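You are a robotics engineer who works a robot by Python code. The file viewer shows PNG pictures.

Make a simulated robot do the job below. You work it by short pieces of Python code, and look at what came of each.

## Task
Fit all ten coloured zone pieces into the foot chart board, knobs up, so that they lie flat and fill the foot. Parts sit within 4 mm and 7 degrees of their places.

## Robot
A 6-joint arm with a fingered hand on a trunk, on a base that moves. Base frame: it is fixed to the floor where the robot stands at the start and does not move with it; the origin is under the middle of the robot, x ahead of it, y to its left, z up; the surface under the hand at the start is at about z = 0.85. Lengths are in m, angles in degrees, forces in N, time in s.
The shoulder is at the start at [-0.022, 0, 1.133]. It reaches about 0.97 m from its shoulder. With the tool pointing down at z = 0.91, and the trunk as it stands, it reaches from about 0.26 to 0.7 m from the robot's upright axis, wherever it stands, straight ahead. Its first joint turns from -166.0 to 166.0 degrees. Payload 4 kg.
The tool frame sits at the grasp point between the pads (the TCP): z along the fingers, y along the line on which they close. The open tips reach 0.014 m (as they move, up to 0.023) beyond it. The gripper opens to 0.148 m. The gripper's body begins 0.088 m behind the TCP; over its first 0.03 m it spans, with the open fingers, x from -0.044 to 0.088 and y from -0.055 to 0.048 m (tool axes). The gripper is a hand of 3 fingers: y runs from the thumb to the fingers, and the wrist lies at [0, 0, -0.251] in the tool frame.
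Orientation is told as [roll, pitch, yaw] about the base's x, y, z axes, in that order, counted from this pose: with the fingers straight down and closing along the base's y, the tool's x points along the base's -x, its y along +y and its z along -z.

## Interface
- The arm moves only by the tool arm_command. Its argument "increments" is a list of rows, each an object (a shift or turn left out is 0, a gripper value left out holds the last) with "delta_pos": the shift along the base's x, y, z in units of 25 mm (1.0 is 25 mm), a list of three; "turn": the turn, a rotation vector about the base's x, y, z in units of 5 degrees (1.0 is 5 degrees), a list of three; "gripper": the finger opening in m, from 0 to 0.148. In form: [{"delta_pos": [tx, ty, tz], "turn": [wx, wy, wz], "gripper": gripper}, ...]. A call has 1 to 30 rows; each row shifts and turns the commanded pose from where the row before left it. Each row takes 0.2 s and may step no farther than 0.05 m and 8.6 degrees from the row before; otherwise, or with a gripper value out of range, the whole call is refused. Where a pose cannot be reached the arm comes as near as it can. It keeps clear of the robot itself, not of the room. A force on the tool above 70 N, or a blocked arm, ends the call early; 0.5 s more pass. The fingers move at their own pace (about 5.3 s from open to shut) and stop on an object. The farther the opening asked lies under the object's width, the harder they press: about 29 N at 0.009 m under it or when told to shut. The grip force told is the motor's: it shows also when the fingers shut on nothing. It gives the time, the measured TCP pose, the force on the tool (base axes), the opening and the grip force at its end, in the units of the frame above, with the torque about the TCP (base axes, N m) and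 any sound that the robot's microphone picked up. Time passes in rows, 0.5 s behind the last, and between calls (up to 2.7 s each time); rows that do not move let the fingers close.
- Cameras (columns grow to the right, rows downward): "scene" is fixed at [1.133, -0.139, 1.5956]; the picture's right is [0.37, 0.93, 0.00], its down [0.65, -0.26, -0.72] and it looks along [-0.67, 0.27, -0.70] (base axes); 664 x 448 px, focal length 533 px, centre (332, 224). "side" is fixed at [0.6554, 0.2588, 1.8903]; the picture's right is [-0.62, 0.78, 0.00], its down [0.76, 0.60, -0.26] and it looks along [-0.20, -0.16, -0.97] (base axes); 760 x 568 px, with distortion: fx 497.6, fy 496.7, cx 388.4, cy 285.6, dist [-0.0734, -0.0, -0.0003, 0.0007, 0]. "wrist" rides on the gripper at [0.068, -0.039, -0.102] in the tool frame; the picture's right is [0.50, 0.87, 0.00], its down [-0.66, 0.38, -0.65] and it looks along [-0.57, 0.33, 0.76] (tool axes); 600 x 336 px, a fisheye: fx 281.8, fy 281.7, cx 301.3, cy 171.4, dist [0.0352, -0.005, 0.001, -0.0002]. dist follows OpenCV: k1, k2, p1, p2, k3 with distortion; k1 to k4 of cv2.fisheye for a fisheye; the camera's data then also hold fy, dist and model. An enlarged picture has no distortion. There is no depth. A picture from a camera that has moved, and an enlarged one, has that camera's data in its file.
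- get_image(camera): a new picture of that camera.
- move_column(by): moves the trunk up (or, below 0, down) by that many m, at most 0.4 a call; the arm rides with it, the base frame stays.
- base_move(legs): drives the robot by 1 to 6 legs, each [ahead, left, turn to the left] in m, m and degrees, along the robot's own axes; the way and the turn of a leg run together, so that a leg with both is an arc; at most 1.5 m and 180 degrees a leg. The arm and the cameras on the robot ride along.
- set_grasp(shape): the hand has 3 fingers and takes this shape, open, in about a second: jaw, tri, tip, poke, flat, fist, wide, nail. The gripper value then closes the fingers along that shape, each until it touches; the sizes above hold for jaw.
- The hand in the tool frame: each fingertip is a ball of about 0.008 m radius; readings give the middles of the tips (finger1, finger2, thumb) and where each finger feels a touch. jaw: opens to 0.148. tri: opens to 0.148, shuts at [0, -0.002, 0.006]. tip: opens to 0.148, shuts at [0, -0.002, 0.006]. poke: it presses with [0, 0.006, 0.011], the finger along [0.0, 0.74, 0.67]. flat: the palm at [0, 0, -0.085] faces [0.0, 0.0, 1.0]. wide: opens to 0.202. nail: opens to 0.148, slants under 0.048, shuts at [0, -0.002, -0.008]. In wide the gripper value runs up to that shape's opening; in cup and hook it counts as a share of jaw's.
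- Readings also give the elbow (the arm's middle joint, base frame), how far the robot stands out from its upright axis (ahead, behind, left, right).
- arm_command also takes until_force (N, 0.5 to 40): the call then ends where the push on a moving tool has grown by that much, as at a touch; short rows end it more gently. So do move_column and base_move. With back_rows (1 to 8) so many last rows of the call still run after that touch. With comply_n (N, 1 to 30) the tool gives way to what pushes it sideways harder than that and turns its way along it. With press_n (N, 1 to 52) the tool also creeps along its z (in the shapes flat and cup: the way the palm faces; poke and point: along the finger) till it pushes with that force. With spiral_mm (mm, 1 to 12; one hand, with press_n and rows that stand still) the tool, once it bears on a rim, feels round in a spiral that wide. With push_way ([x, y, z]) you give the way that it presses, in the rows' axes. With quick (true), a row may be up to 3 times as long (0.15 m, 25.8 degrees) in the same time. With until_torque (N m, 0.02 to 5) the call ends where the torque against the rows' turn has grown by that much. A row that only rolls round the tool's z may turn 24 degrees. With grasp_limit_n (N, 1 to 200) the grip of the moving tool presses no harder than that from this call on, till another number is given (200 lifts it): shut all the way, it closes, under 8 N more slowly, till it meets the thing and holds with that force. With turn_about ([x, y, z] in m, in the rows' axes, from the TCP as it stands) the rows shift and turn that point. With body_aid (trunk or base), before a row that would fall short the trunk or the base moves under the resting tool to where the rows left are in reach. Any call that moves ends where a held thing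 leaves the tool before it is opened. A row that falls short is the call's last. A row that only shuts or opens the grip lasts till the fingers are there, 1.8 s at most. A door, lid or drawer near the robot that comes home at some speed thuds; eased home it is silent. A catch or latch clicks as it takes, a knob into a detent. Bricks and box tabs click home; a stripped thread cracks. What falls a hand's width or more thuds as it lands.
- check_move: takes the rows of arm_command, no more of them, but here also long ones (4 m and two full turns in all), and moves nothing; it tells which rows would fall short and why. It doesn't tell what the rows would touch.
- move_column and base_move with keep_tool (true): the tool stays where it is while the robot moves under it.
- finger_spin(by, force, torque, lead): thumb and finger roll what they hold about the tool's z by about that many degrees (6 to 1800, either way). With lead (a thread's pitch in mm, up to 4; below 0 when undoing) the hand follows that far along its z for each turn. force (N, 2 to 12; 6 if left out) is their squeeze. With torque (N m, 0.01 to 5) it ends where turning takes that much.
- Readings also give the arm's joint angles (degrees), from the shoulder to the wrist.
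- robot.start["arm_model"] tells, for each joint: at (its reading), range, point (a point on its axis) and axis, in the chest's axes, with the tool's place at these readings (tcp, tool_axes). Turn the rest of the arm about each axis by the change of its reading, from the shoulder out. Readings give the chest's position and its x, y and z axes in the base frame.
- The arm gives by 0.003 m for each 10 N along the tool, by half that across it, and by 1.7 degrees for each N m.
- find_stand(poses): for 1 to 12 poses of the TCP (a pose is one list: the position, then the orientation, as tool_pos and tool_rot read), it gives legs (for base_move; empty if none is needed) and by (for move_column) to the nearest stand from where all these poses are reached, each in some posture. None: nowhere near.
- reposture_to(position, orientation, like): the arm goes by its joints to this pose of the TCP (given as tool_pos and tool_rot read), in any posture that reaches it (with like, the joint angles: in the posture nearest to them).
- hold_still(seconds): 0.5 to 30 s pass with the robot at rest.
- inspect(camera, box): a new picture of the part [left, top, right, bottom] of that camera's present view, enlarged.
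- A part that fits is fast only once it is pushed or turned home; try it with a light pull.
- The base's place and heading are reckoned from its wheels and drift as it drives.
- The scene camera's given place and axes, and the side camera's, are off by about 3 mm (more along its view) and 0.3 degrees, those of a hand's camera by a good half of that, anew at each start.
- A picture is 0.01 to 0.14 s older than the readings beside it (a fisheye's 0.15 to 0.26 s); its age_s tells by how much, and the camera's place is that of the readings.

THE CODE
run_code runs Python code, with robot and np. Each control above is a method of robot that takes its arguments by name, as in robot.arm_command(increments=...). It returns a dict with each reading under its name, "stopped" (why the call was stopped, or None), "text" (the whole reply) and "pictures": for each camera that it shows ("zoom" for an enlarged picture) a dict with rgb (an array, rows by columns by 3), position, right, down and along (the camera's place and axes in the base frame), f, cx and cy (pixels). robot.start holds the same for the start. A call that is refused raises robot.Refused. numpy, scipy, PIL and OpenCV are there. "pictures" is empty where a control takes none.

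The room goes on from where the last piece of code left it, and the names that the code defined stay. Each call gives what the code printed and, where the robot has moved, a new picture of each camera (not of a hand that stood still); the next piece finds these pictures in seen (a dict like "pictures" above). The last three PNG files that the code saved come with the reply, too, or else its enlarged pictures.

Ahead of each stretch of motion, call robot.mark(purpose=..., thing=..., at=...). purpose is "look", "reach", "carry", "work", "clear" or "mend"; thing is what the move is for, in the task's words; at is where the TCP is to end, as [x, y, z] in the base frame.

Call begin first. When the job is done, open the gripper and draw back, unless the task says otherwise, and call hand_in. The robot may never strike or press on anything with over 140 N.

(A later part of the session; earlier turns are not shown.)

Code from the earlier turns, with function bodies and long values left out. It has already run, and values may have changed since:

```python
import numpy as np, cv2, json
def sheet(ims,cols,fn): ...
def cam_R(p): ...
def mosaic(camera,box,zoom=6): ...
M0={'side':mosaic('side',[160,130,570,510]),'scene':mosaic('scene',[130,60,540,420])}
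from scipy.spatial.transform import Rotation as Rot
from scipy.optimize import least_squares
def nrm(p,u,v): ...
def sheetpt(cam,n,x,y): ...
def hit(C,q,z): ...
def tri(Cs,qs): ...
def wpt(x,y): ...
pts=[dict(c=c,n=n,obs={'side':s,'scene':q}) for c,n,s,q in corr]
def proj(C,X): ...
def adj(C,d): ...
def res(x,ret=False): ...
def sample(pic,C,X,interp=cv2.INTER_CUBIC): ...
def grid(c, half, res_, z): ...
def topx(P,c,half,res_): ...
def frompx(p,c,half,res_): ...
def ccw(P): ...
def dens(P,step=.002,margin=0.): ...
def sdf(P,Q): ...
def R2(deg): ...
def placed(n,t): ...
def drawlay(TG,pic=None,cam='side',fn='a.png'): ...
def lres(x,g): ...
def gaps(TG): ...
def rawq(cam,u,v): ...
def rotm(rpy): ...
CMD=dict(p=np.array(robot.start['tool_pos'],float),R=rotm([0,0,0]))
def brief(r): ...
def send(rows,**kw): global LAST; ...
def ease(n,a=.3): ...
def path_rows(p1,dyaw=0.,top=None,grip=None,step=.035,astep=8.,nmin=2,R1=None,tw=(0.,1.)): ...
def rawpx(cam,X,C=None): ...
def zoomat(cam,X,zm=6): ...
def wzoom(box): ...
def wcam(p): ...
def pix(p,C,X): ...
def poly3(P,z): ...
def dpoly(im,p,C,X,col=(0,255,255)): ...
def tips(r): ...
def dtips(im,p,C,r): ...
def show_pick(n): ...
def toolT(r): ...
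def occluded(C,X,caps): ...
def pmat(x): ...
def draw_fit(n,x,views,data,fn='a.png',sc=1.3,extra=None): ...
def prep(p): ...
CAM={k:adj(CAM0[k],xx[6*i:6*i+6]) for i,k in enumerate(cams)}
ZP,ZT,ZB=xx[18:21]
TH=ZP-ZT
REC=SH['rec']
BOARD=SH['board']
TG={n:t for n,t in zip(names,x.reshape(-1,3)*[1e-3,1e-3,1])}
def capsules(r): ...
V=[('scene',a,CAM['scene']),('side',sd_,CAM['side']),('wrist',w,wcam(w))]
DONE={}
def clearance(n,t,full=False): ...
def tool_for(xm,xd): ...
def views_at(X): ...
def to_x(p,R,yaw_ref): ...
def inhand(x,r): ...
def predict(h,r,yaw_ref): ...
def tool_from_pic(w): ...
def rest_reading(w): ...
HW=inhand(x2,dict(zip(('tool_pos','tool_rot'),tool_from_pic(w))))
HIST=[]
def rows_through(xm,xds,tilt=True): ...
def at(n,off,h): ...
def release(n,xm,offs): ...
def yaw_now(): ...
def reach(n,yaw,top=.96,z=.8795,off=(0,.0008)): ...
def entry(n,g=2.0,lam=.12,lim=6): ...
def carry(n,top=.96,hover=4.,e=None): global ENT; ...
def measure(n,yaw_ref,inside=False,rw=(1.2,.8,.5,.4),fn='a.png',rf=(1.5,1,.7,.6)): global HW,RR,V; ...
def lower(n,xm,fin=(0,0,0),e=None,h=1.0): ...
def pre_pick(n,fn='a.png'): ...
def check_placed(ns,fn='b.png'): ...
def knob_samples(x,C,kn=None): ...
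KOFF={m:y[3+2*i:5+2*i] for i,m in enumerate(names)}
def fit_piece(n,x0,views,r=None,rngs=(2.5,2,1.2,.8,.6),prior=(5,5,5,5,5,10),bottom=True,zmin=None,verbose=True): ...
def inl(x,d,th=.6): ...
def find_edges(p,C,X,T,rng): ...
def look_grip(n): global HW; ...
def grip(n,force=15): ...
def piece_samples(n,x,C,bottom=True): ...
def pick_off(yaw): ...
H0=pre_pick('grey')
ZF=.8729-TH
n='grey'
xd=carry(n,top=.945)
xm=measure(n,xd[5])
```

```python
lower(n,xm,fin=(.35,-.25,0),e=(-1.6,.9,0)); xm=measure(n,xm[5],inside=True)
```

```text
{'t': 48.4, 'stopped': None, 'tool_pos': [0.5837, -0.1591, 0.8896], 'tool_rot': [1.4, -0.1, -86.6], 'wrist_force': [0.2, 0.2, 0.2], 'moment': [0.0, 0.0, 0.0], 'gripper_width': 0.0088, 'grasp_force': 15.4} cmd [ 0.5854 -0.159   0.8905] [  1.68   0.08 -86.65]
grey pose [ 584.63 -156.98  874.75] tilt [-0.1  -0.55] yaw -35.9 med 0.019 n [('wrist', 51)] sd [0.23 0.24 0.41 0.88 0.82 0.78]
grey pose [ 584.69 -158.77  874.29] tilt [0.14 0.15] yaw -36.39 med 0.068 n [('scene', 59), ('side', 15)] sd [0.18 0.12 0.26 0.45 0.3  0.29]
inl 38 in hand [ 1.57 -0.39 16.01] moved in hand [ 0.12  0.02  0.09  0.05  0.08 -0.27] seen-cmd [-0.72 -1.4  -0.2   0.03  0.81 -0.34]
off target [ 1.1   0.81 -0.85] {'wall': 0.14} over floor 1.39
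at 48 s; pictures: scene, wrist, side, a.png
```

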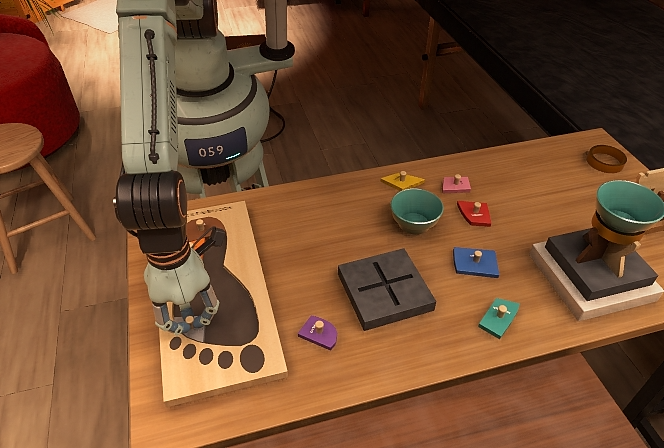

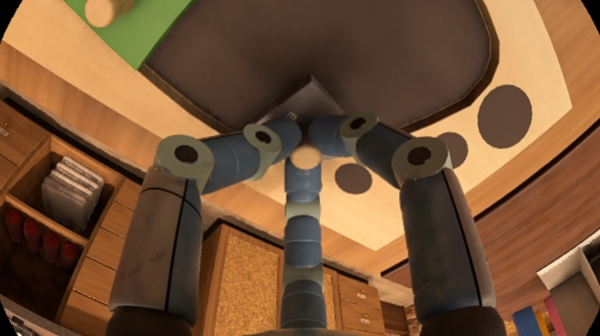

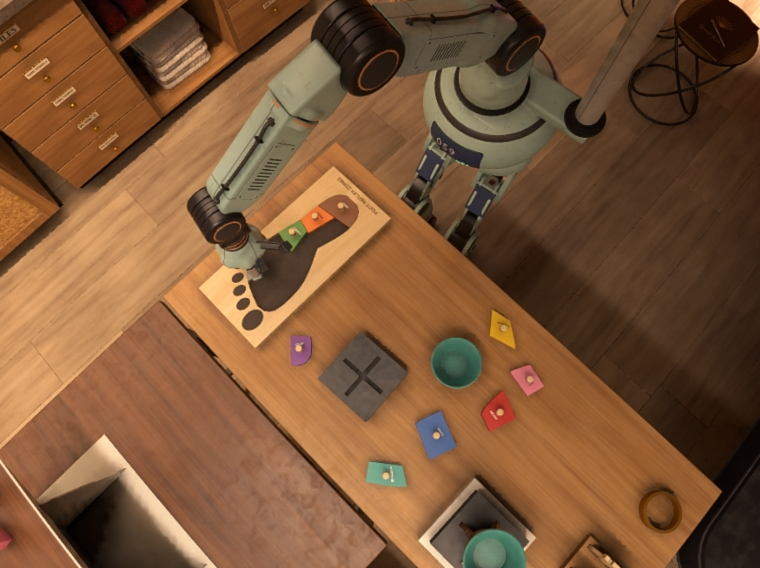

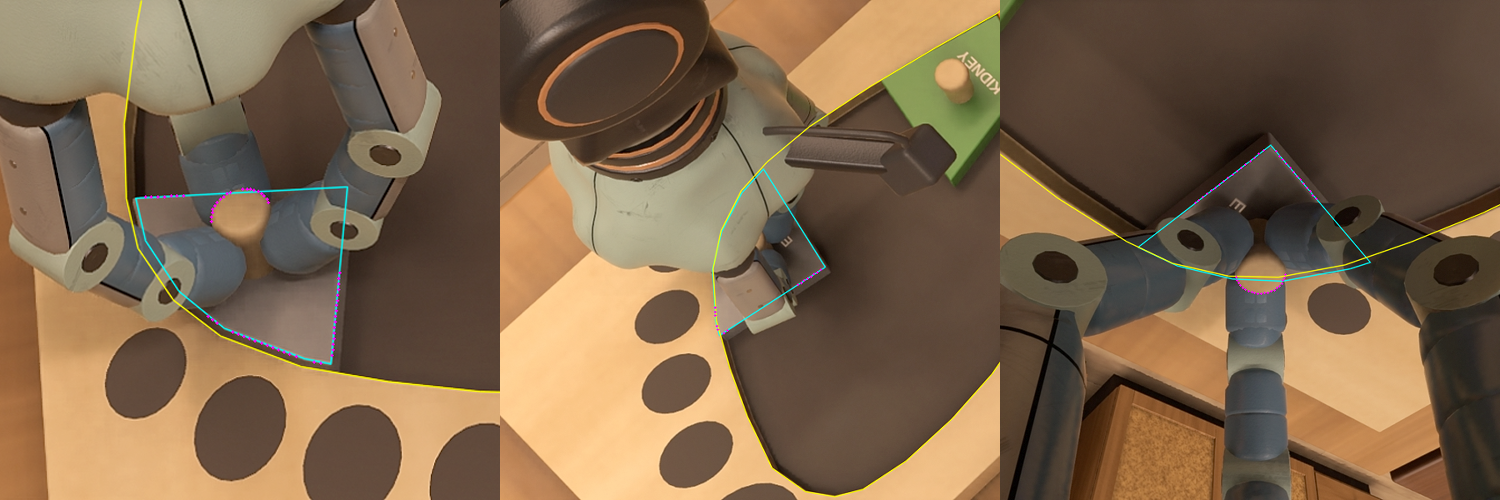

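```python
def trim(n,xm,fin,h=.8,tilt=False):
    send(rows_through(xm,[at(n,fin,h)],tilt=tilt)); return measure(n,xm[5],inside=h<8)
xm=trim(n,xm,(.25,-.3,0))
```

```text
{'t': 49.1, 'stopped': None, 'tool_pos': [0.5843, -0.1594, 0.8883], 'tool_rot': [1.5, 0.2, -85.6], 'wrist_force': [-0.4, 0.8, 0.2], 'moment': [0.02, 0.0, 0.0], 'gripper_width': 0.0086, 'grasp_force': 15.0} cmd [ 0.5846 -0.1601  0.8899] [  1.68   0.08 -85.8 ]
grey pose [ 585.87 -158.29  874.43] tilt [ 0.24 -0.64] yaw -35.1 med 0.014 n [('wrist', 51)] sd [0.23 0.24 0.41 0.88 0.82 0.77]
grey pose [ 584.77 -159.31  873.83] tilt [0.27 0.12] yaw -35.66 med 0.046 n [('scene', 55), ('side', 14)] sd [0.18 0.12 0.26 0.44 0.3  0.28]
inl 36 in hand [ 1.58 -0.4  16.01] moved in hand [-0.    0.01  0.01  0.07 -0.   -0.09] seen-cmd [ 0.23 -0.84 -0.08  0.08  0.78 -0.37]
off target [ 1.18  0.27 -0.12] {'wall': 0.14} over floor 0.93
at 49 s; pictures: scene, wrist, side, a.png
```

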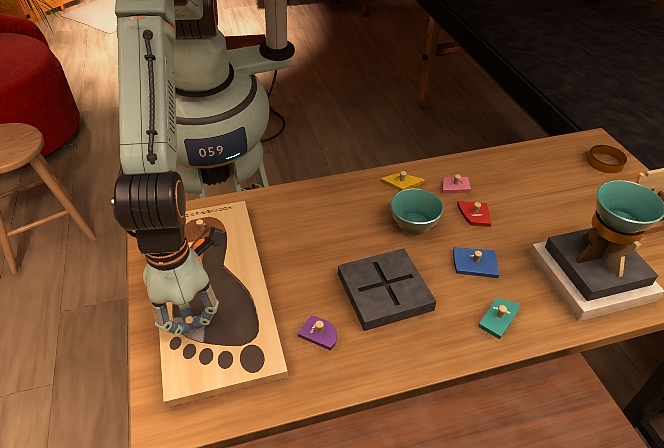

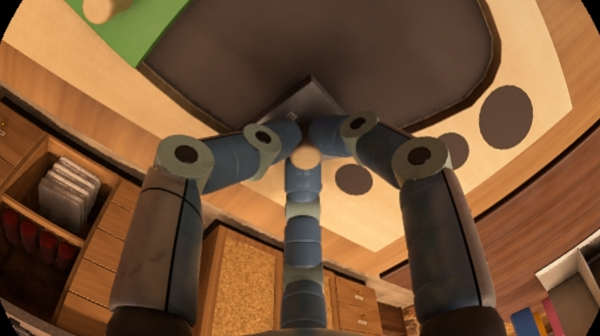

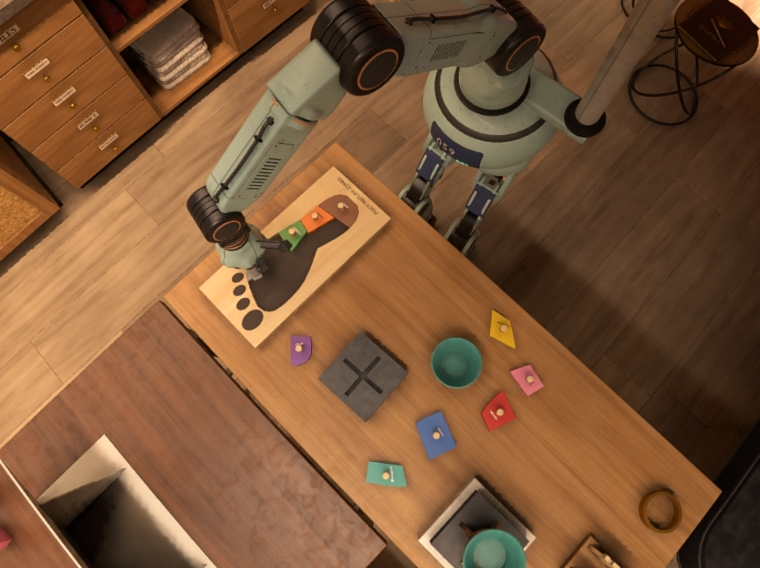

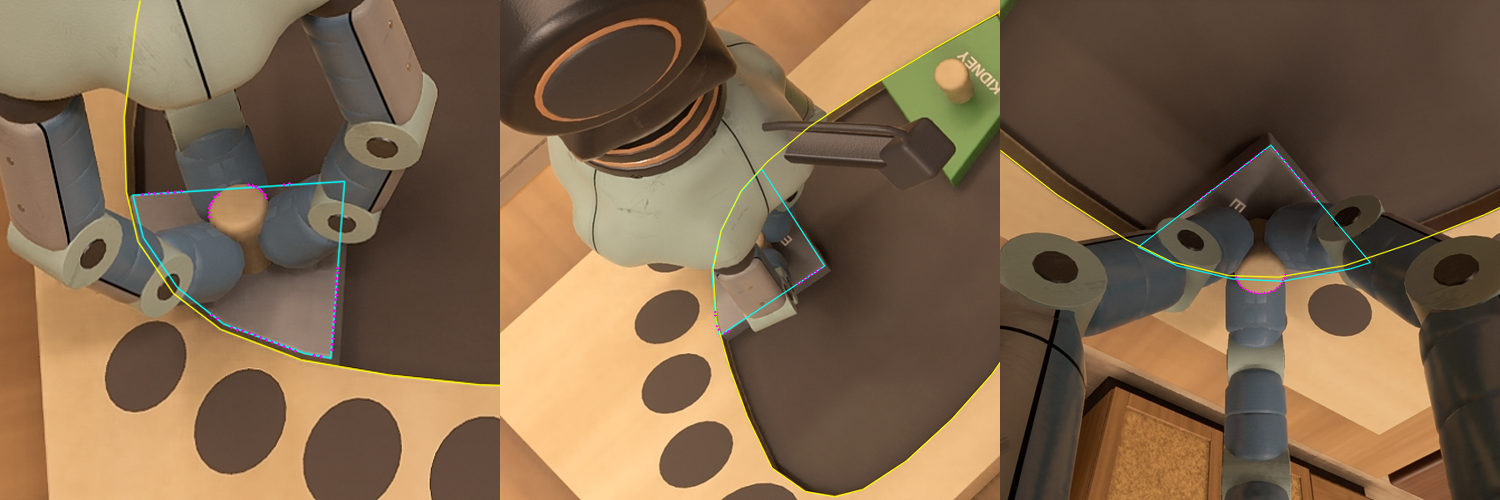

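```python
xm=trim(n,xm,(.3,-.35,0),h=.8)
```

```text
{'t': 49.5, 'stopped': None, 'tool_pos': [0.5823, -0.1602, 0.8888], 'tool_rot': [1.5, 0.1, -85.6], 'wrist_force': [1.6, 0.5, -0.1], 'moment': [0.05, -0.01, -0.01], 'gripper_width': 0.0086, 'grasp_force': 14.8} cmd [ 0.5837 -0.1607  0.8898] [  1.68   0.08 -85.68]
grey pose [ 582.86 -157.86  874.19] tilt [ 0.23 -0.57] yaw -34.89 med 0.022 n [('wrist', 51)] sd [0.23 0.24 0.41 0.88 0.83 0.79]
grey pose [ 583.26 -159.67  873.51] tilt [0.17 0.13] yaw -34.91 med 0.076 n [('scene', 63), ('side', 17)] sd [0.15 0.13 0.24 0.43 0.29 0.29]
inl 41 in hand [ 1.62 -0.31 16.01] moved in hand [ 0.08  0.04 -0.01  0.01  0.12  0.3 ] seen-cmd [-0.48 -0.63 -0.27 -0.03  0.67 -0.03]
off target [-0.33 -0.09  0.63] {'wall': 0.69} over floor 0.61
at 50 s; pictures: scene, wrist, side, a.png
```

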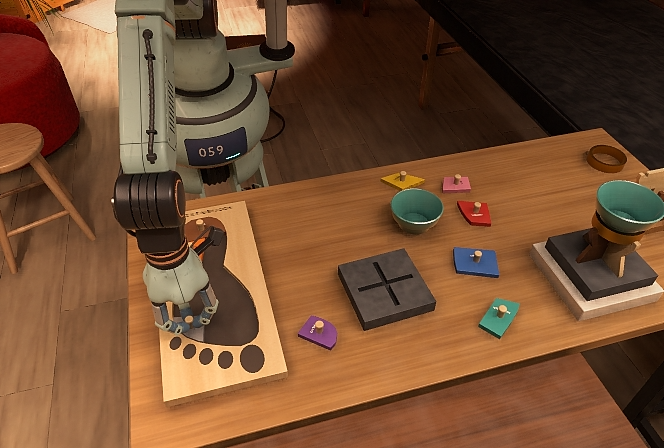

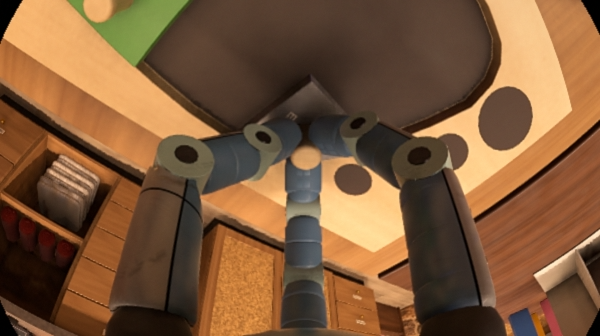

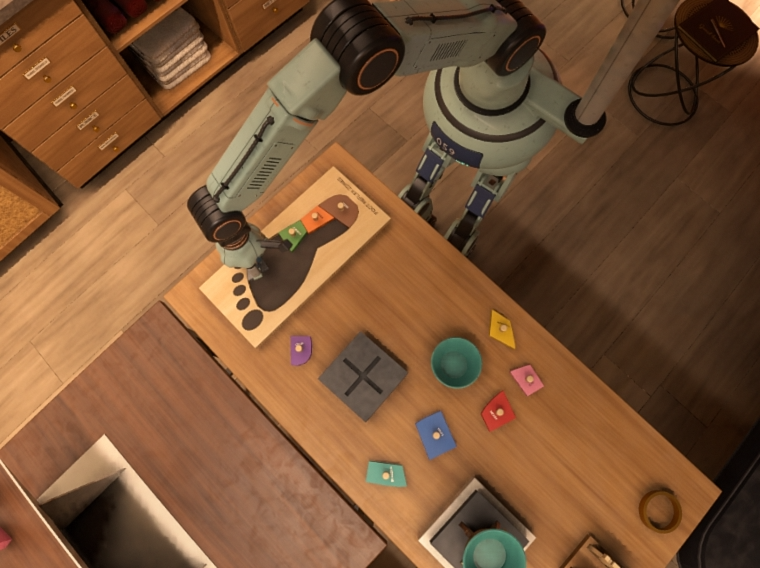

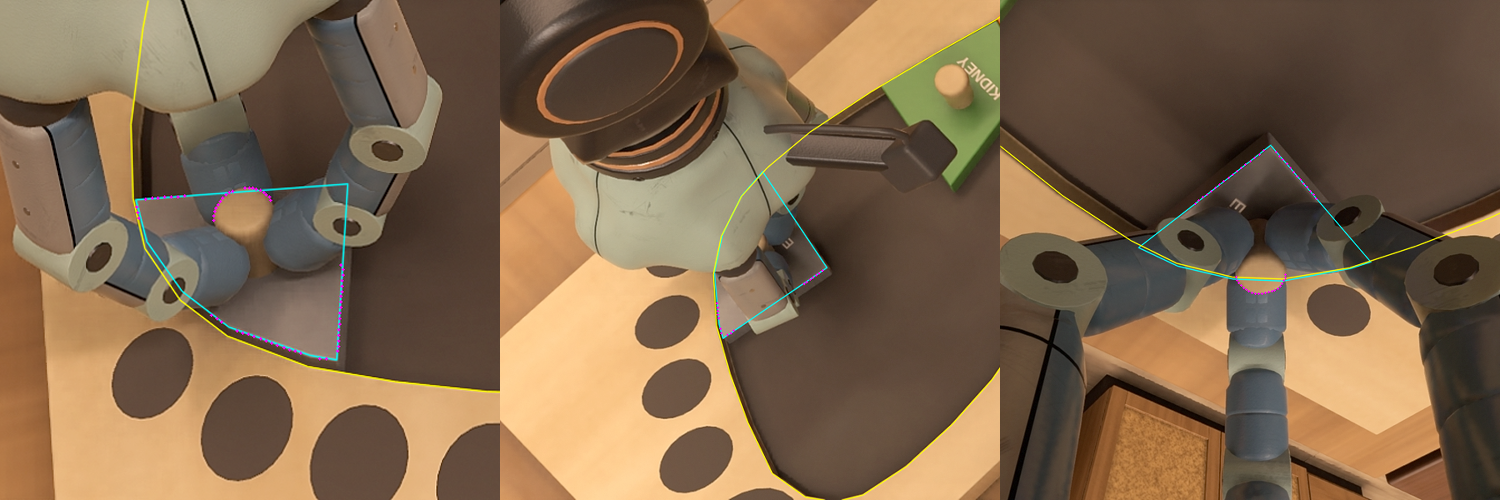

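```python
release('grey',xm,[])
reach('pink',-66,top=.97,z=.880,off=pick_off(-66))
check_placed(['grey']); H0=pre_pick('pink')
if np.linalg.norm(H0[0][:2])<.0025: xg=grip('pink')
```

```text
{'t': 51.2, 'stopped': None, 'tool_pos': [0.5816, -0.1605, 0.9167], 'tool_rot': [1.5, 0.1, -85.6], 'wrist_force': [0.1, 0.0, -0.7], 'moment': [-0.04, 0.02, -0.01], 'gripper_width': 0.027, 'grasp_force': 0.1} cmd [ 0.5837 -0.1607  0.9173] [  1.68   0.08 -85.68]
{'t': 56.9, 'stopped': None, 'tool_pos': [0.4152, 0.4387, 0.8789], 'tool_rot': [0.0, -0.1, -65.9], 'wrist_force': [-0.2, -0.6, -0.3], 'moment': [0.01, -0.01, 0.01], 'gripper_width': 0.027, 'grasp_force': 0.1} cmd [0.4173 0.4394 0.88  ] [  0.   0. -66.]
grey pose [ 583.02 -160.11  873.14] tilt [-0.28  0.15] yaw -35.21 med 0.068 n [('scene', 72), ('side', 90)] sd [0.09 0.07 0.13 0.23 0.21 0.15]
   off [-0.64 -0.49  0.27] {'wall': 0.48} top over board 2.09
inl 93.80000000000001 [ 0.4178  0.4426  0.8596  0.0405 -0.0207  0.028 ] knob foot in tool frame [ 1.61  1.5  20.81]
{'t': 58.5, 'stopped': None, 'tool_pos': [0.4152, 0.4388, 0.8791], 'tool_rot': [0.1, -0.1, -65.9], 'wrist_force': [0.0, 0.5, 0.0], 'moment': [0.02, 0.01, 0.0], 'gripper_width': 0.0079, 'grasp_force': 15.2} cmd [0.4173 0.4394 0.88  ] [  0.   0. -66.]
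[[0.01, 0.0049, 0.0041], [-0.0129, 0.0058, 0.0046], [0.0, -0.008, 0.0047]]
pink pose [418.13 440.29 863.61] tilt [-0.98  0.09] yaw -1.05 med 0.017 n [('wrist', 101)] sd [0.18 0.14 0.27 0.64 0.47 0.48]
inliers 101.80000000000001 in hand [-0.67  0.78 16.87]
at 59 s; pictures: scene, wrist, side, a.png, b.png
```

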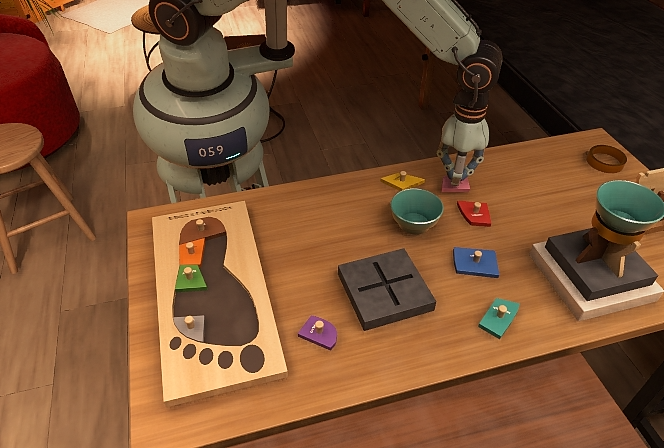

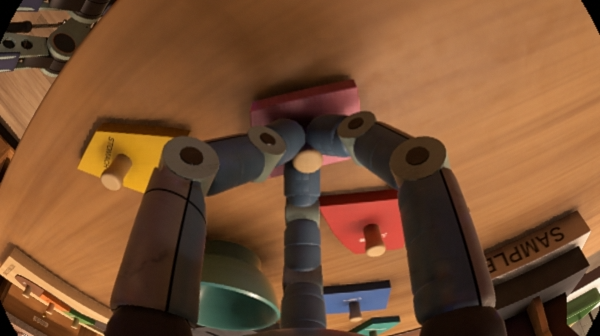

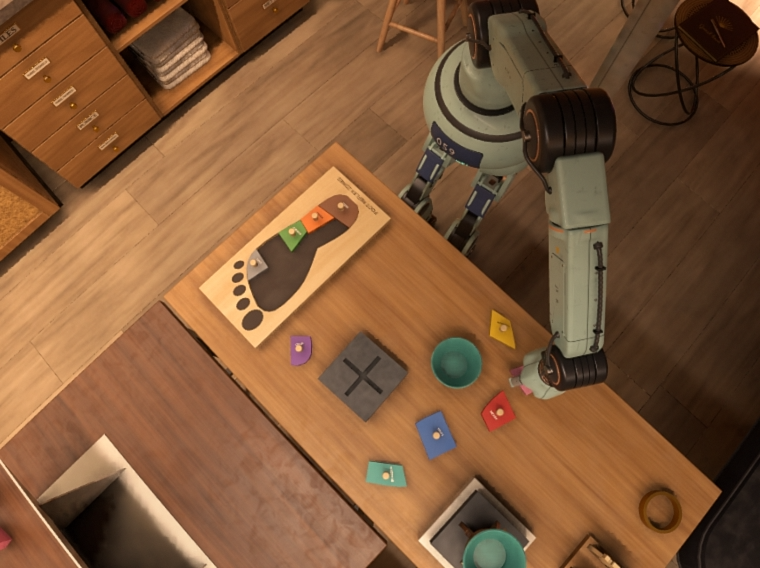

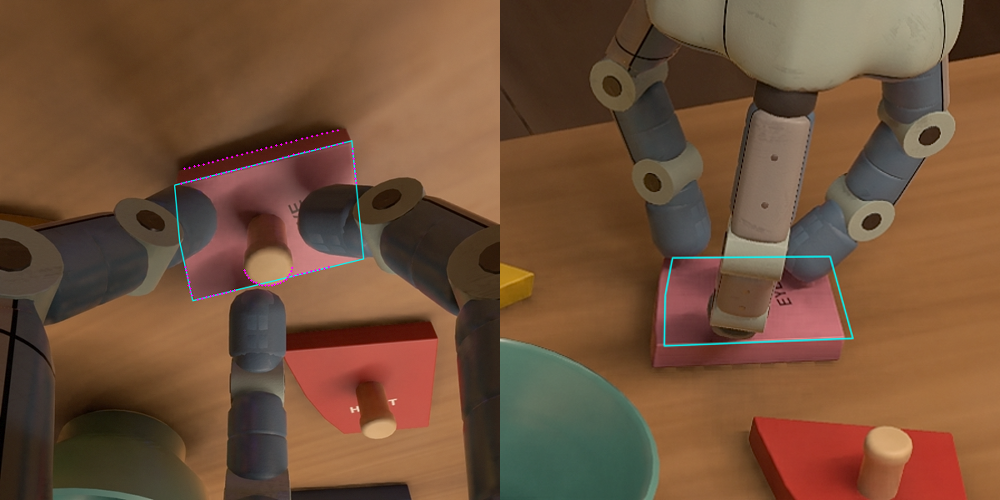

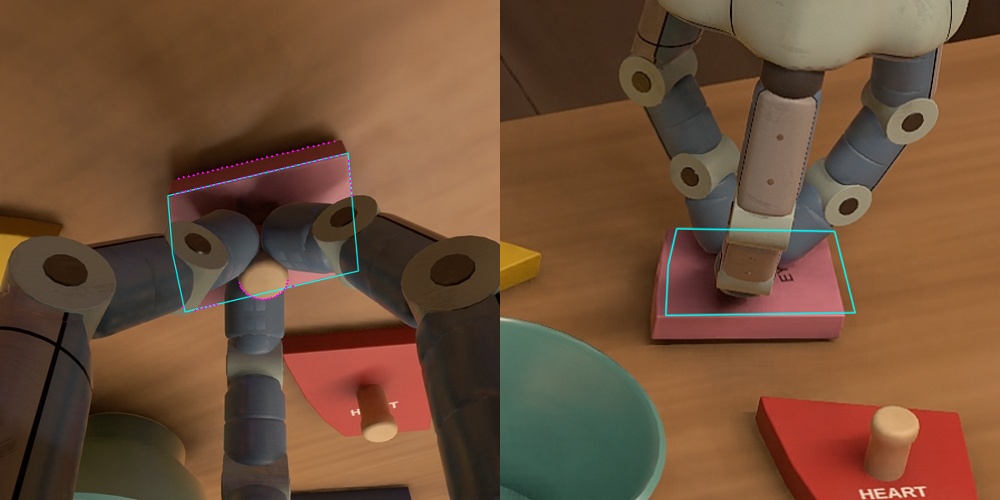

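```python
n='pink'; BIAS=np.array([-.0015,.0003,0])
xd=carry(n,top=.98); xm=measure(n,xd[5])
```

```text
entry [-1.237   0.6789  0.1452] {'wall': 2.0, 'grey': 2.02}
{'t': 64.1, 'stopped': None, 'tool_pos': [0.6023, -0.1241, 0.9021], 'tool_rot': [0.5, 0.7, 30.4], 'wrist_force': [-0.1, -0.5, 0.5], 'moment': [0.0, -0.01, -0.01], 'gripper_width': 0.0077, 'grasp_force': 15.0} cmd [ 0.6043 -0.1221  0.9037] [ 0.59  0.77 30.46]
pink pose [ 601.21 -123.4   885.87] tilt [ 0.04 -0.  ] yaw 95.28 med 0.03 n [('wrist', 102)] sd [0.11 0.15 0.25 0.39 0.41 0.3 ]
pink pose [ 600.94 -121.77  886.19] tilt [-0.4 -0.7] yaw 94.88 med 0.061 n [('scene', 112), ('side', 52)] sd [0.12 0.07 0.18 0.3  0.25 0.24]
inl 97 in hand [-0.59  0.96 16.81] moved in hand [-0.16  0.12  0.06  0.06 -0.01  0.29] seen-cmd [-3.07 -0.8  -0.67 -0.46 -0.68 -0.73]
off target [-2.97 -0.3  -0.3 ] {'wall': 3.02, 'grey': 0.44} over floor 13.29
at 64 s; pictures: scene, wrist, side, a.png
```

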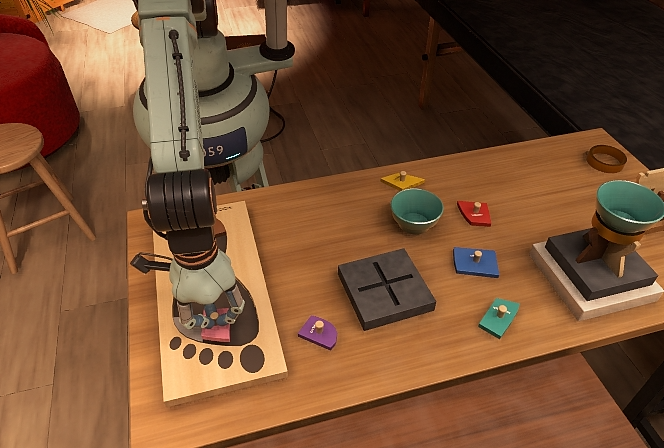

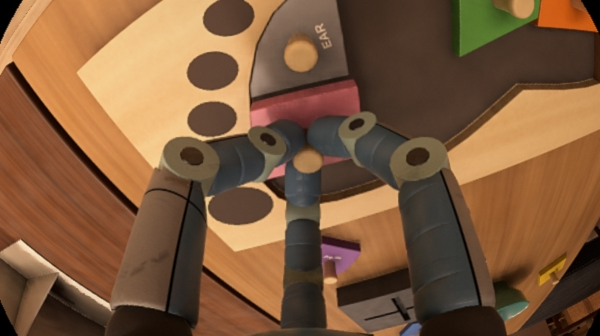

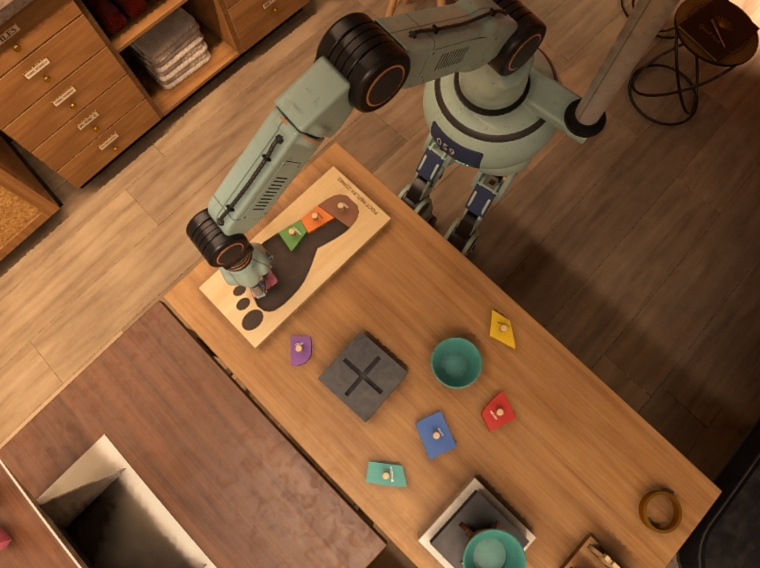

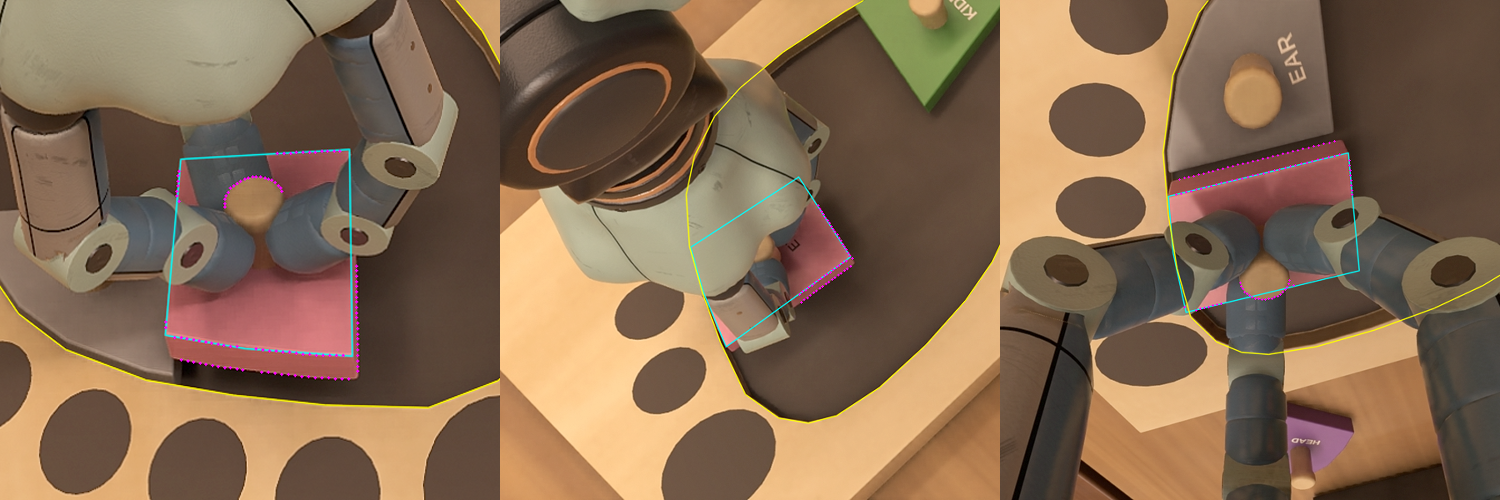

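```python
r=robot.hold_still(seconds=1.0); LAST=r; brief(r); BIAS=np.array([-.0025,-.0003,-.0003]); xm=measure(n,xd[5])
for h in HIST: print(h[0],h[1],h[2].round(1),h[3].round(2))
```

```text
{'t': 65.1, 'stopped': None, 'tool_pos': [0.6023, -0.124, 0.9024], 'tool_rot': [0.5, 0.7, 30.4], 'wrist_force': [-0.6, 0.0, 0.0], 'moment': [0.05, -0.02, -0.02], 'gripper_width': 0.0077, 'grasp_force': 15.2} cmd [ 0.6043 -0.1221  0.9037] [ 0.59  0.77 30.46]
pink pose [ 601.19 -123.33  886.15] tilt [ 0.03 -0.01] yaw 95.27 med 0.025 n [('wrist', 102)] sd [0.11 0.15 0.25 0.39 0.41 0.3 ]
pink pose [ 600.88 -121.74  886.51] tilt [-0.53 -0.79] yaw 94.95 med 0.056 n [('scene', 111), ('side', 52)] sd [0.12 0.07 0.18 0.29 0.25 0.23]
inl 89 in hand [-0.6   0.97 16.84] moved in hand [-0.    0.01 -0.03 -0.    0.02  0.01] seen-cmd [-3.13 -0.79 -0.32 -0.59 -0.8  -0.66]
off target [-3.03 -0.28 -0.22] {'wall': 3.08, 'grey': 0.48} over floor 13.61
brown [ 0.3771 -0.0994  0.8987] [  1.2  -0.6 -84.2] [ 0.03 -2.19 -0.   -0.54 -0.07 -0.38]
brown [ 0.3667 -0.0962  0.89  ] [  1.3  -0.3 -86.2] [ 0.08 -1.45  0.81 -0.72  0.21 -0.27]
green [ 0.4792 -0.1393  0.9031] [ 1.4 -1.4 28.1] [-1.1   0.79  0.2  -0.42  0.29  0.27]
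green [ 0.48   -0.1431  0.8907] [ 0.2 -0.9 27.4] [-1.11  0.73  0.2  -1.23  0.27  0.83]
orange [ 0.4205 -0.1204  0.9025] [ -0.2  -0.1 -86.4] [ 0.28 -0.47  0.06 -0.05  0.21 -0.18]
orange [ 0.4195 -0.1275  0.8901] [  0.4  -0.3 -88. ] [ 0.23 -0.94  0.1  -0.02 -0.07  0.06]
grey [ 0.5829 -0.1591  0.9031] [  0.7   0.  -86.7] [-1.36 -2.45 -0.48 -0.06  0.74  0.24]
grey [ 0.5854 -0.159   0.8905] [  1.7   0.1 -86.7] [-0.72 -1.4  -0.2   0.03  0.81 -0.34]
grey [ 0.5846 -0.1601  0.8899] [  1.7   0.1 -85.8] [ 0.23 -0.84 -0.08  0.08  0.78 -0.37]
grey [ 0.5837 -0.1607  0.8898] [  1.7   0.1 -85.7] [-0.48 -0.63 -0.27 -0.03  0.67 -0.03]
pink [ 0.6043 -0.1221  0.9037] [ 0.6  0.8 30.5] [-3.07 -0.8  -0.67 -0.46 -0.68 -0.73]
pink [ 0.6043 -0.1221  0.9037] [ 0.6  0.8 30.5] [-3.13 -0.79 -0.32 -0.59 -0.8  -0.66]
at 65 s; pictures: scene, wrist, side, a.png
```

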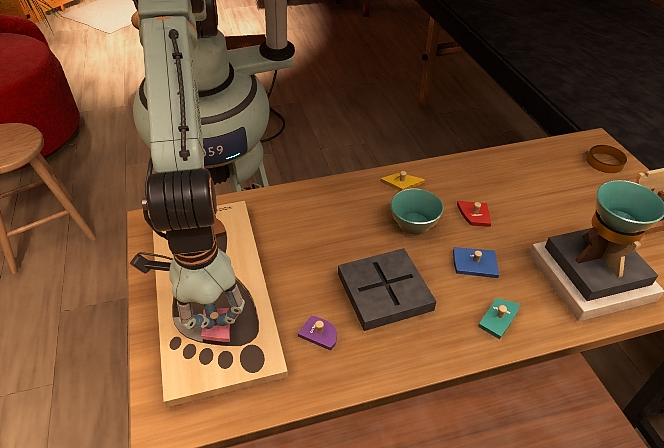

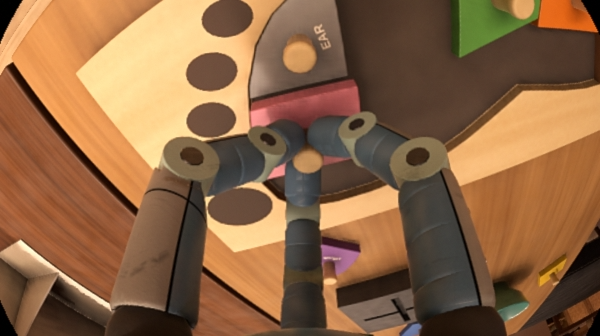

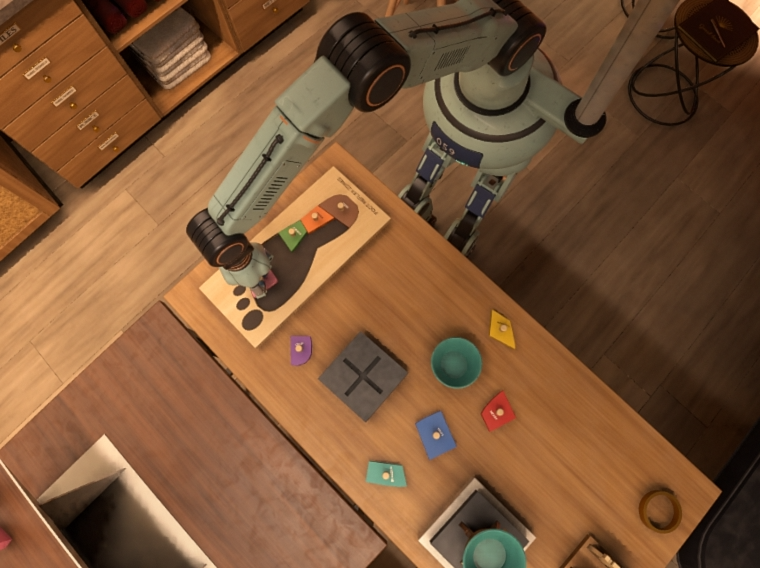

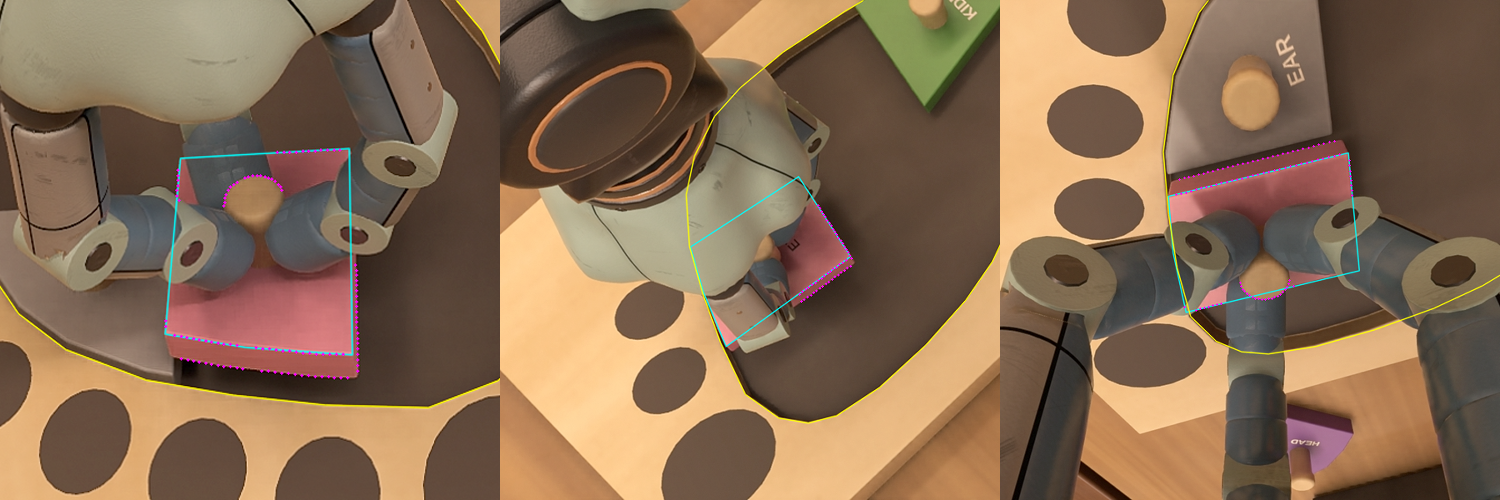

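```python
def antic(xm,k=.5):
    yw=HIST[-1][2][2]; B_=np.array([h[3][:2] for h in HIST if abs(h[2][2]-yw)<40]); d=k*(B_.mean(0)-HIST[-1][3][:2]); print('expected shift',d.round(2))
    return xm+np.r_[d/1000,0,0,0,0]
HIST.pop(-2); BIAS=np.array([-.0018,.0001,0])
xa=antic(xm); xa[3:5]*=.6
lower(n,xa,fin=(.0,-.35,0),e=(-1.5,1.1,0)); xm=measure(n,xm[5],inside=True)
```

```text
expected shift [0.68 0.52]
{'t': 66.5, 'stopped': None, 'tool_pos': [0.6048, -0.1235, 0.8898], 'tool_rot': [0.9, 0.9, 30.8], 'wrist_force': [1.1, 0.5, -0.2], 'moment': [-0.01, -0.01, 0.0], 'gripper_width': 0.0076, 'grasp_force': 15.1} cmd [ 0.6068 -0.1228  0.891 ] [ 1.1   1.02 30.69]
pink pose [ 604.12 -123.24  874.37] tilt [0.21 0.49] yaw 96.01 med 0.019 n [('wrist', 69)] sd [0.14 0.23 0.3  0.45 0.64 0.55]
pink pose [ 602.84 -121.6   873.67] tilt [-0.44 -0.13] yaw 95.33 med 0.056 n [('scene', 60), ('side', 17)] sd [0.4  0.09 0.51 0.32 0.26 0.3 ]
inl 46 in hand [-0.49  0.88 16.67] moved in hand [-0.04 -0.14  0.16 -0.1   0.01  0.22] seen-cmd [-3.48  0.08 -0.7  -0.72 -0.63 -0.74]
off target [-1.07 -0.13  0.15] {'wall': 1.46, 'grey': 1.29} over floor 0.77
at 67 s; pictures: scene, wrist, side, a.png
```

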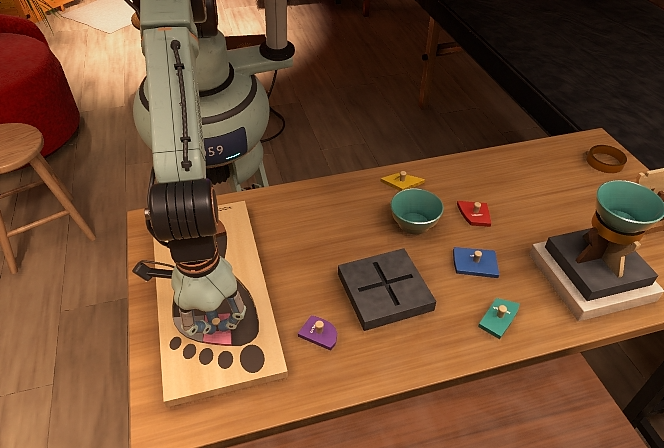

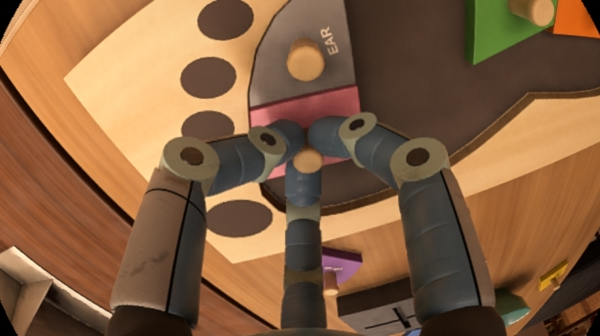

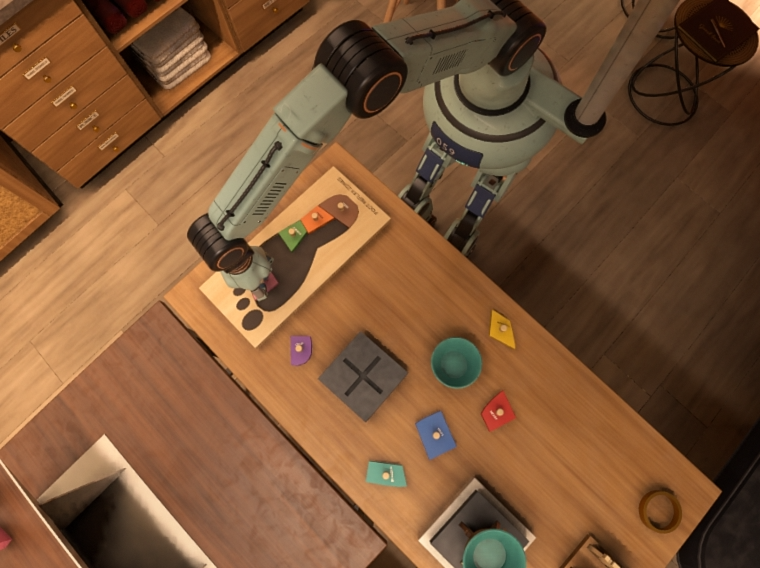

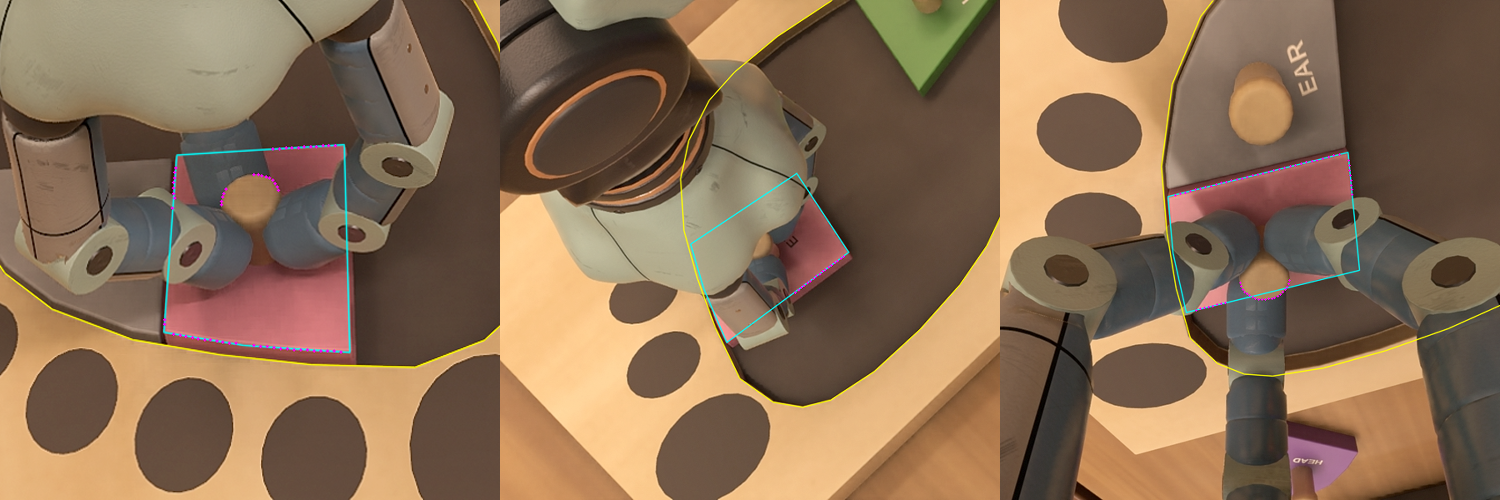

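```python
# trace the toes as extra landmarks
TOE=[]
for p in pts[5:10]:
    c=p['X'][:2]; im=sample(M0['side'],CAM['side'],grid(c,.03,.0002,ZB)); m=(im[...,0]<160).astype(np.uint8)
    _,lab=cv2.connectedComponents(m); cs,_=cv2.findContours((lab==lab[150,150]).astype(np.uint8),cv2.RETR_EXTERNAL,cv2.CHAIN_APPROX_NONE)
    P=frompx(cs[0][::14,0],c,.03,.0002); T=np.roll(P,-1,0)-np.roll(P,1,0); T/=np.linalg.norm(T,axis=1)[:,None]
    TOE.append((P,T))
P=np.concatenate([t[0] for t in TOE]); TT=poly3(np.concatenate([t[1] for t in TOE]),0)
E_={}
for c in('side','scene'):
    U,nn,ok,sc=find_edges(M0[c],CAM[c],poly3(P,ZB),TT,1.); E_[c]=(U,nn,ok,sc)
toeX=lambda z: np.array([hit(CAM['side'],nrm(M0['side'],u+.5,v+.5),z) for u,v in E_['side'][0]])
U,nn,ok,sc=E_['scene']; so=least_squares(lambda z:(((pix(M0['scene'],CAM['scene'],toeX(z[0]))-U)*nn).sum(1)/sc)[ok],[ZB],x_scale=1e-3,loss='cauchy',f_scale=.1); print(so.x,np.median(np.abs(so.fun)))
Q,N,E=dens(REC,.002,.001); T=np.c_[-N[:,1],N[:,0],0*E]
U,nn,ok,sc=find_edges(M0['side'],CAM['side'],poly3(Q,ZB),T,.6); RX=np.array([hit(CAM['side'],nrm(M0['side'],u+.5,v+.5),ZB) for u,v in U])
Qb,Nb,Eb=dens(BOARD,.005,.002)
STAT=(np.r_[RX[ok],toeX(so.x[0]),poly3(Qb,ZB)],np.r_[T[ok],TT,np.c_[-Nb[:,1],Nb[:,0],0*Eb]])
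def prism_block(C,X,P,z0,z1,m=.0006):
    o=np.zeros(len(X),bool)
    for z in np.linspace(z0,z1,3):
        t=(np.maximum(z,X[:,2])-X[:,2])/(C[0][2]-X[:,2]); o|=(sdf(P,X[:,:2]+(C[0][:2]-X[:,:2])*t[:,None])<m)&(X[:,2]<z1)
    return o
def joint(n,x0,V,r,Cw0,rngs=(1.,.7,.5,.4),prior=(1,1,1,1,1,1.5)):
    fc,bc=capsules(r); S=np.array([1e-3]*3+[1]*3); d=np.zeros(12); piv=x0[:3]
    p_,R_=toolT(r); bc=bc+[(p_+R_@[.035,-.02,-.13],p_+R_@[.075,-.043,-.112],.016)]
    def camw(d):
        dR=Rot.from_rotvec(np.radians(d[9:])).as_matrix(); return (piv+dR@(Cw0[0]-piv)+d[6:9]*1e-3,Cw0[1]@dR.T)
    kn=[(np.r_[t[:2],.875],np.r_[t[:2],.89],.0085) for m,t in DONE.items() if m!=n]
    for rng in rngs:
        x=x0+d[:6]*S; R=pmat(x); data=[]; st=[]
        for nm,p,C in V:
            if nm=='wrist': C=camw(d)
            Q,T,wt=piece_samples(n,x,C); X=Q@R.T+x[:3]; oc=([] if nm=='wrist' else bc)+kn; me=[(x[:3],x[:3]+R@[0,0,.017],.0085)]
            vis=~occluded(C,X,fc+oc+me)
            t=(ZB-X[:,2])/(C[0][2]-X[:,2]); vis&=(t<0)|(sdf(REC,X[:,:2]+(C[0][:2]-X[:,:2])*t[:,None])<-.0008)
            for m,tm in DONE.items():
                if m!=n: vis&=~prism_block(C,X,placed(m,tm),ZF,ZF+TH,.0008)|(Q[:,2]>-.001)
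            Qk,Tk=knob_samples(x,C); Qk=Qk+np.r_[KOFF[n],0]; vk=~occluded(C,Qk@R.T+x[:3],[(a_,b_,rad-.002) for a_,b_,rad in fc]+oc)
            Q=np.r_[Q[vis],Qk[vk]]; T=np.r_[T[vis],Tk[vk]]; wt=np.r_[wt[vis],.6*np.ones(vk.sum())]
            if len(Q)>1:
                U,nn,ok,sc=find_edges(p,C,Q@R.T+x[:3],T@R.T,rng); data.append((nm,p,C,Q[ok],U[ok],nn[ok],wt[ok]/sc[ok]))
            if nm=='wrist':
                X,T=STAT; u=pix(p,C,X); v=(((X-C[0])@C[1].T)[:,2]>.02)&(u>5).all(1)&(u<595).all(1); X,T=X[v],T[v]
                v=~occluded(C,X,[(a_,b_,rad+.001) for a_,b_,rad in fc]+kn+me)&~prism_block(C,X,placed(n,x[[0,1,5]]),x[2]-TH,x[2],.001)
                for m,tm in DONE.items():
                    if m!=n: v&=~prism_block(C,X,placed(m,tm),ZF,ZF+TH,.001)
                if v.sum()>1:
                    U,nn,ok,sc=find_edges(p,C,X[v],T[v],rng*1.6); st.append((p,X[v][ok],U[ok],nn[ok],1/sc[ok]))
        fs=max(.12,rng/4)
        def f(d):
            y=x0+d[:6]*S; R=pmat(y); Cw=camw(d)
            e=np.concatenate([((pix(p,Cw if nm=='wrist' else C,Q@R.T+y[:3])-U)*nn).sum(1)*w_ for nm,p,C,Q,U,nn,w_ in data]+[((pix(p,Cw,X)-U)*nn).sum(1)*w_ for p,X,U,nn,w_ in st])
            return np.r_[np.sign(e)*fs*np.sqrt(np.log1p((e/fs)**2)),.3*d/np.r_[prior,prior]]
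        so=least_squares(f,d); d=so.x
    x=x0+d[:6]*S; sd=np.sqrt(np.diag(np.linalg.inv(so.jac.T@so.jac)))*.3
    print('joint',(x[:3]*1000).round(2),'tilt',x[3:5].round(2),'yaw',round(x[5],2),'med',round(float(np.median(np.abs(so.fun))),3),[(q[0],len(q[3])) for q in data],[len(q[1]) for q in st],'sd',sd[:6].round(2))
    return x,camw(d),data+[('wrist',p,None,X,U) for p,X,U,nn,w_ in st]
def measure(n,yaw_ref,inside=False,rw=(1.2,.8,.5,.4),fn='a.png',rf=(1.5,1,.7,.6),log=True):
    global HW,V,RR
    V=views_at(np.array(LAST['tool_pos'])-[0,0,.015]+np.r_[BIAS[:2],0]); RR=rest_reading(V[2][1])
    xp=predict(HW,RR,yaw_ref); zmin=ZB+.0005 if inside else None; c=[]
    for dy in(0,-2,2):
        x,d=fit_piece(n,xp+[0,0,0,0,0,dy],V[2:],RR,rngs=rw,zmin=zmin,prior=(1,1,1,1,1,3),verbose=False); c.append((inl(x,d),x))
    xw=max(c,key=lambda t:t[0])[1]; HW=inhand(xw,RR)
    cmd=dict(LAST,tool_pos=CMD['p'],tool_rot=CMD['R'].as_euler('xyz',degrees=True)); xc=predict(HW,cmd,yaw_ref); c=[]
    rb=dict(cmd,tool_pos=CMD['p']+BIAS)
    for x0 in [xc+np.r_[BIAS,0,0,0]+np.r_[dx,dy,0,0,0,0]/1000 for dx,dy in((0,0),(1.3,0),(-1.3,0),(0,1.3),(0,-1.3))]:
        x,d=fit_piece(n,x0,V[:2],rb,rngs=rf,prior=(1,1,.7,.5,.5,.7),zmin=zmin,verbose=False); c.append((inl(x,d,.4),x))
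    xf=max(c,key=lambda t:t[0])[1]
    Cw=V[2][2]; Cw0=(Cw[0]+xf[:3]-xw[:3],Cw[1]); rb=dict(RR,tool_pos=RR['tool_pos']+xf[:3]-xw[:3])
    xj,Cj,dj=joint(n,xf,V,rb,Cw0); V[2]=('wrist',V[2][1],Cj)
    sc=np.array([1000,1000,1000,1,1,1])
    print('moved in hand',((xw-xp)*sc).round(2),'joint-fixed',((xj-xf)*sc).round(2),'seen-cmd',((xj-xc)*sc).round(2))
    if log: HIST.append((n,CMD['p'].copy(),CMD['R'].as_euler('xyz',degrees=True),(xj-xc)*sc))
    draw_fit(n,xj,V,dj,fn,sc=1.0,extra=[poly3(REC,ZB)])
    if xj[1]<-.04: t=xj[[0,1,5]]; print('off target',((t-TG[n])*[1000,1000,1]).round(2),clearance(n,t),'over floor',round((xj[2]-TH-ZF)*1000,2))
    return xj
BIAS=np.array([-.0025,.0001,0]); xm=measure(n,xm[5],inside=True,log=False)
```

```text
[0.8716] 0.0469315446742993
joint [ 603.2  -121.48  874.09] tilt [-0.13 -0.47] yaw 95.67 med 0.047 [('scene', 80), ('side', 49), ('wrist', 69)] [131] sd [0.08 0.06 0.13 0.31 0.24 0.2 ]
moved in hand [ 0.01 -0.04  0.05 -0.1  -0.14 -0.1 ] joint-fixed [-0.06  0.03 -0.    0.14 -0.38  0.27] seen-cmd [-3.14  0.24 -0.32 -0.3  -0.83 -0.29]
off target [-0.71 -0.01  0.49] {'wall': 1.23, 'grey': 1.38} over floor 1.19
at 67 s; pictures: a.png
```

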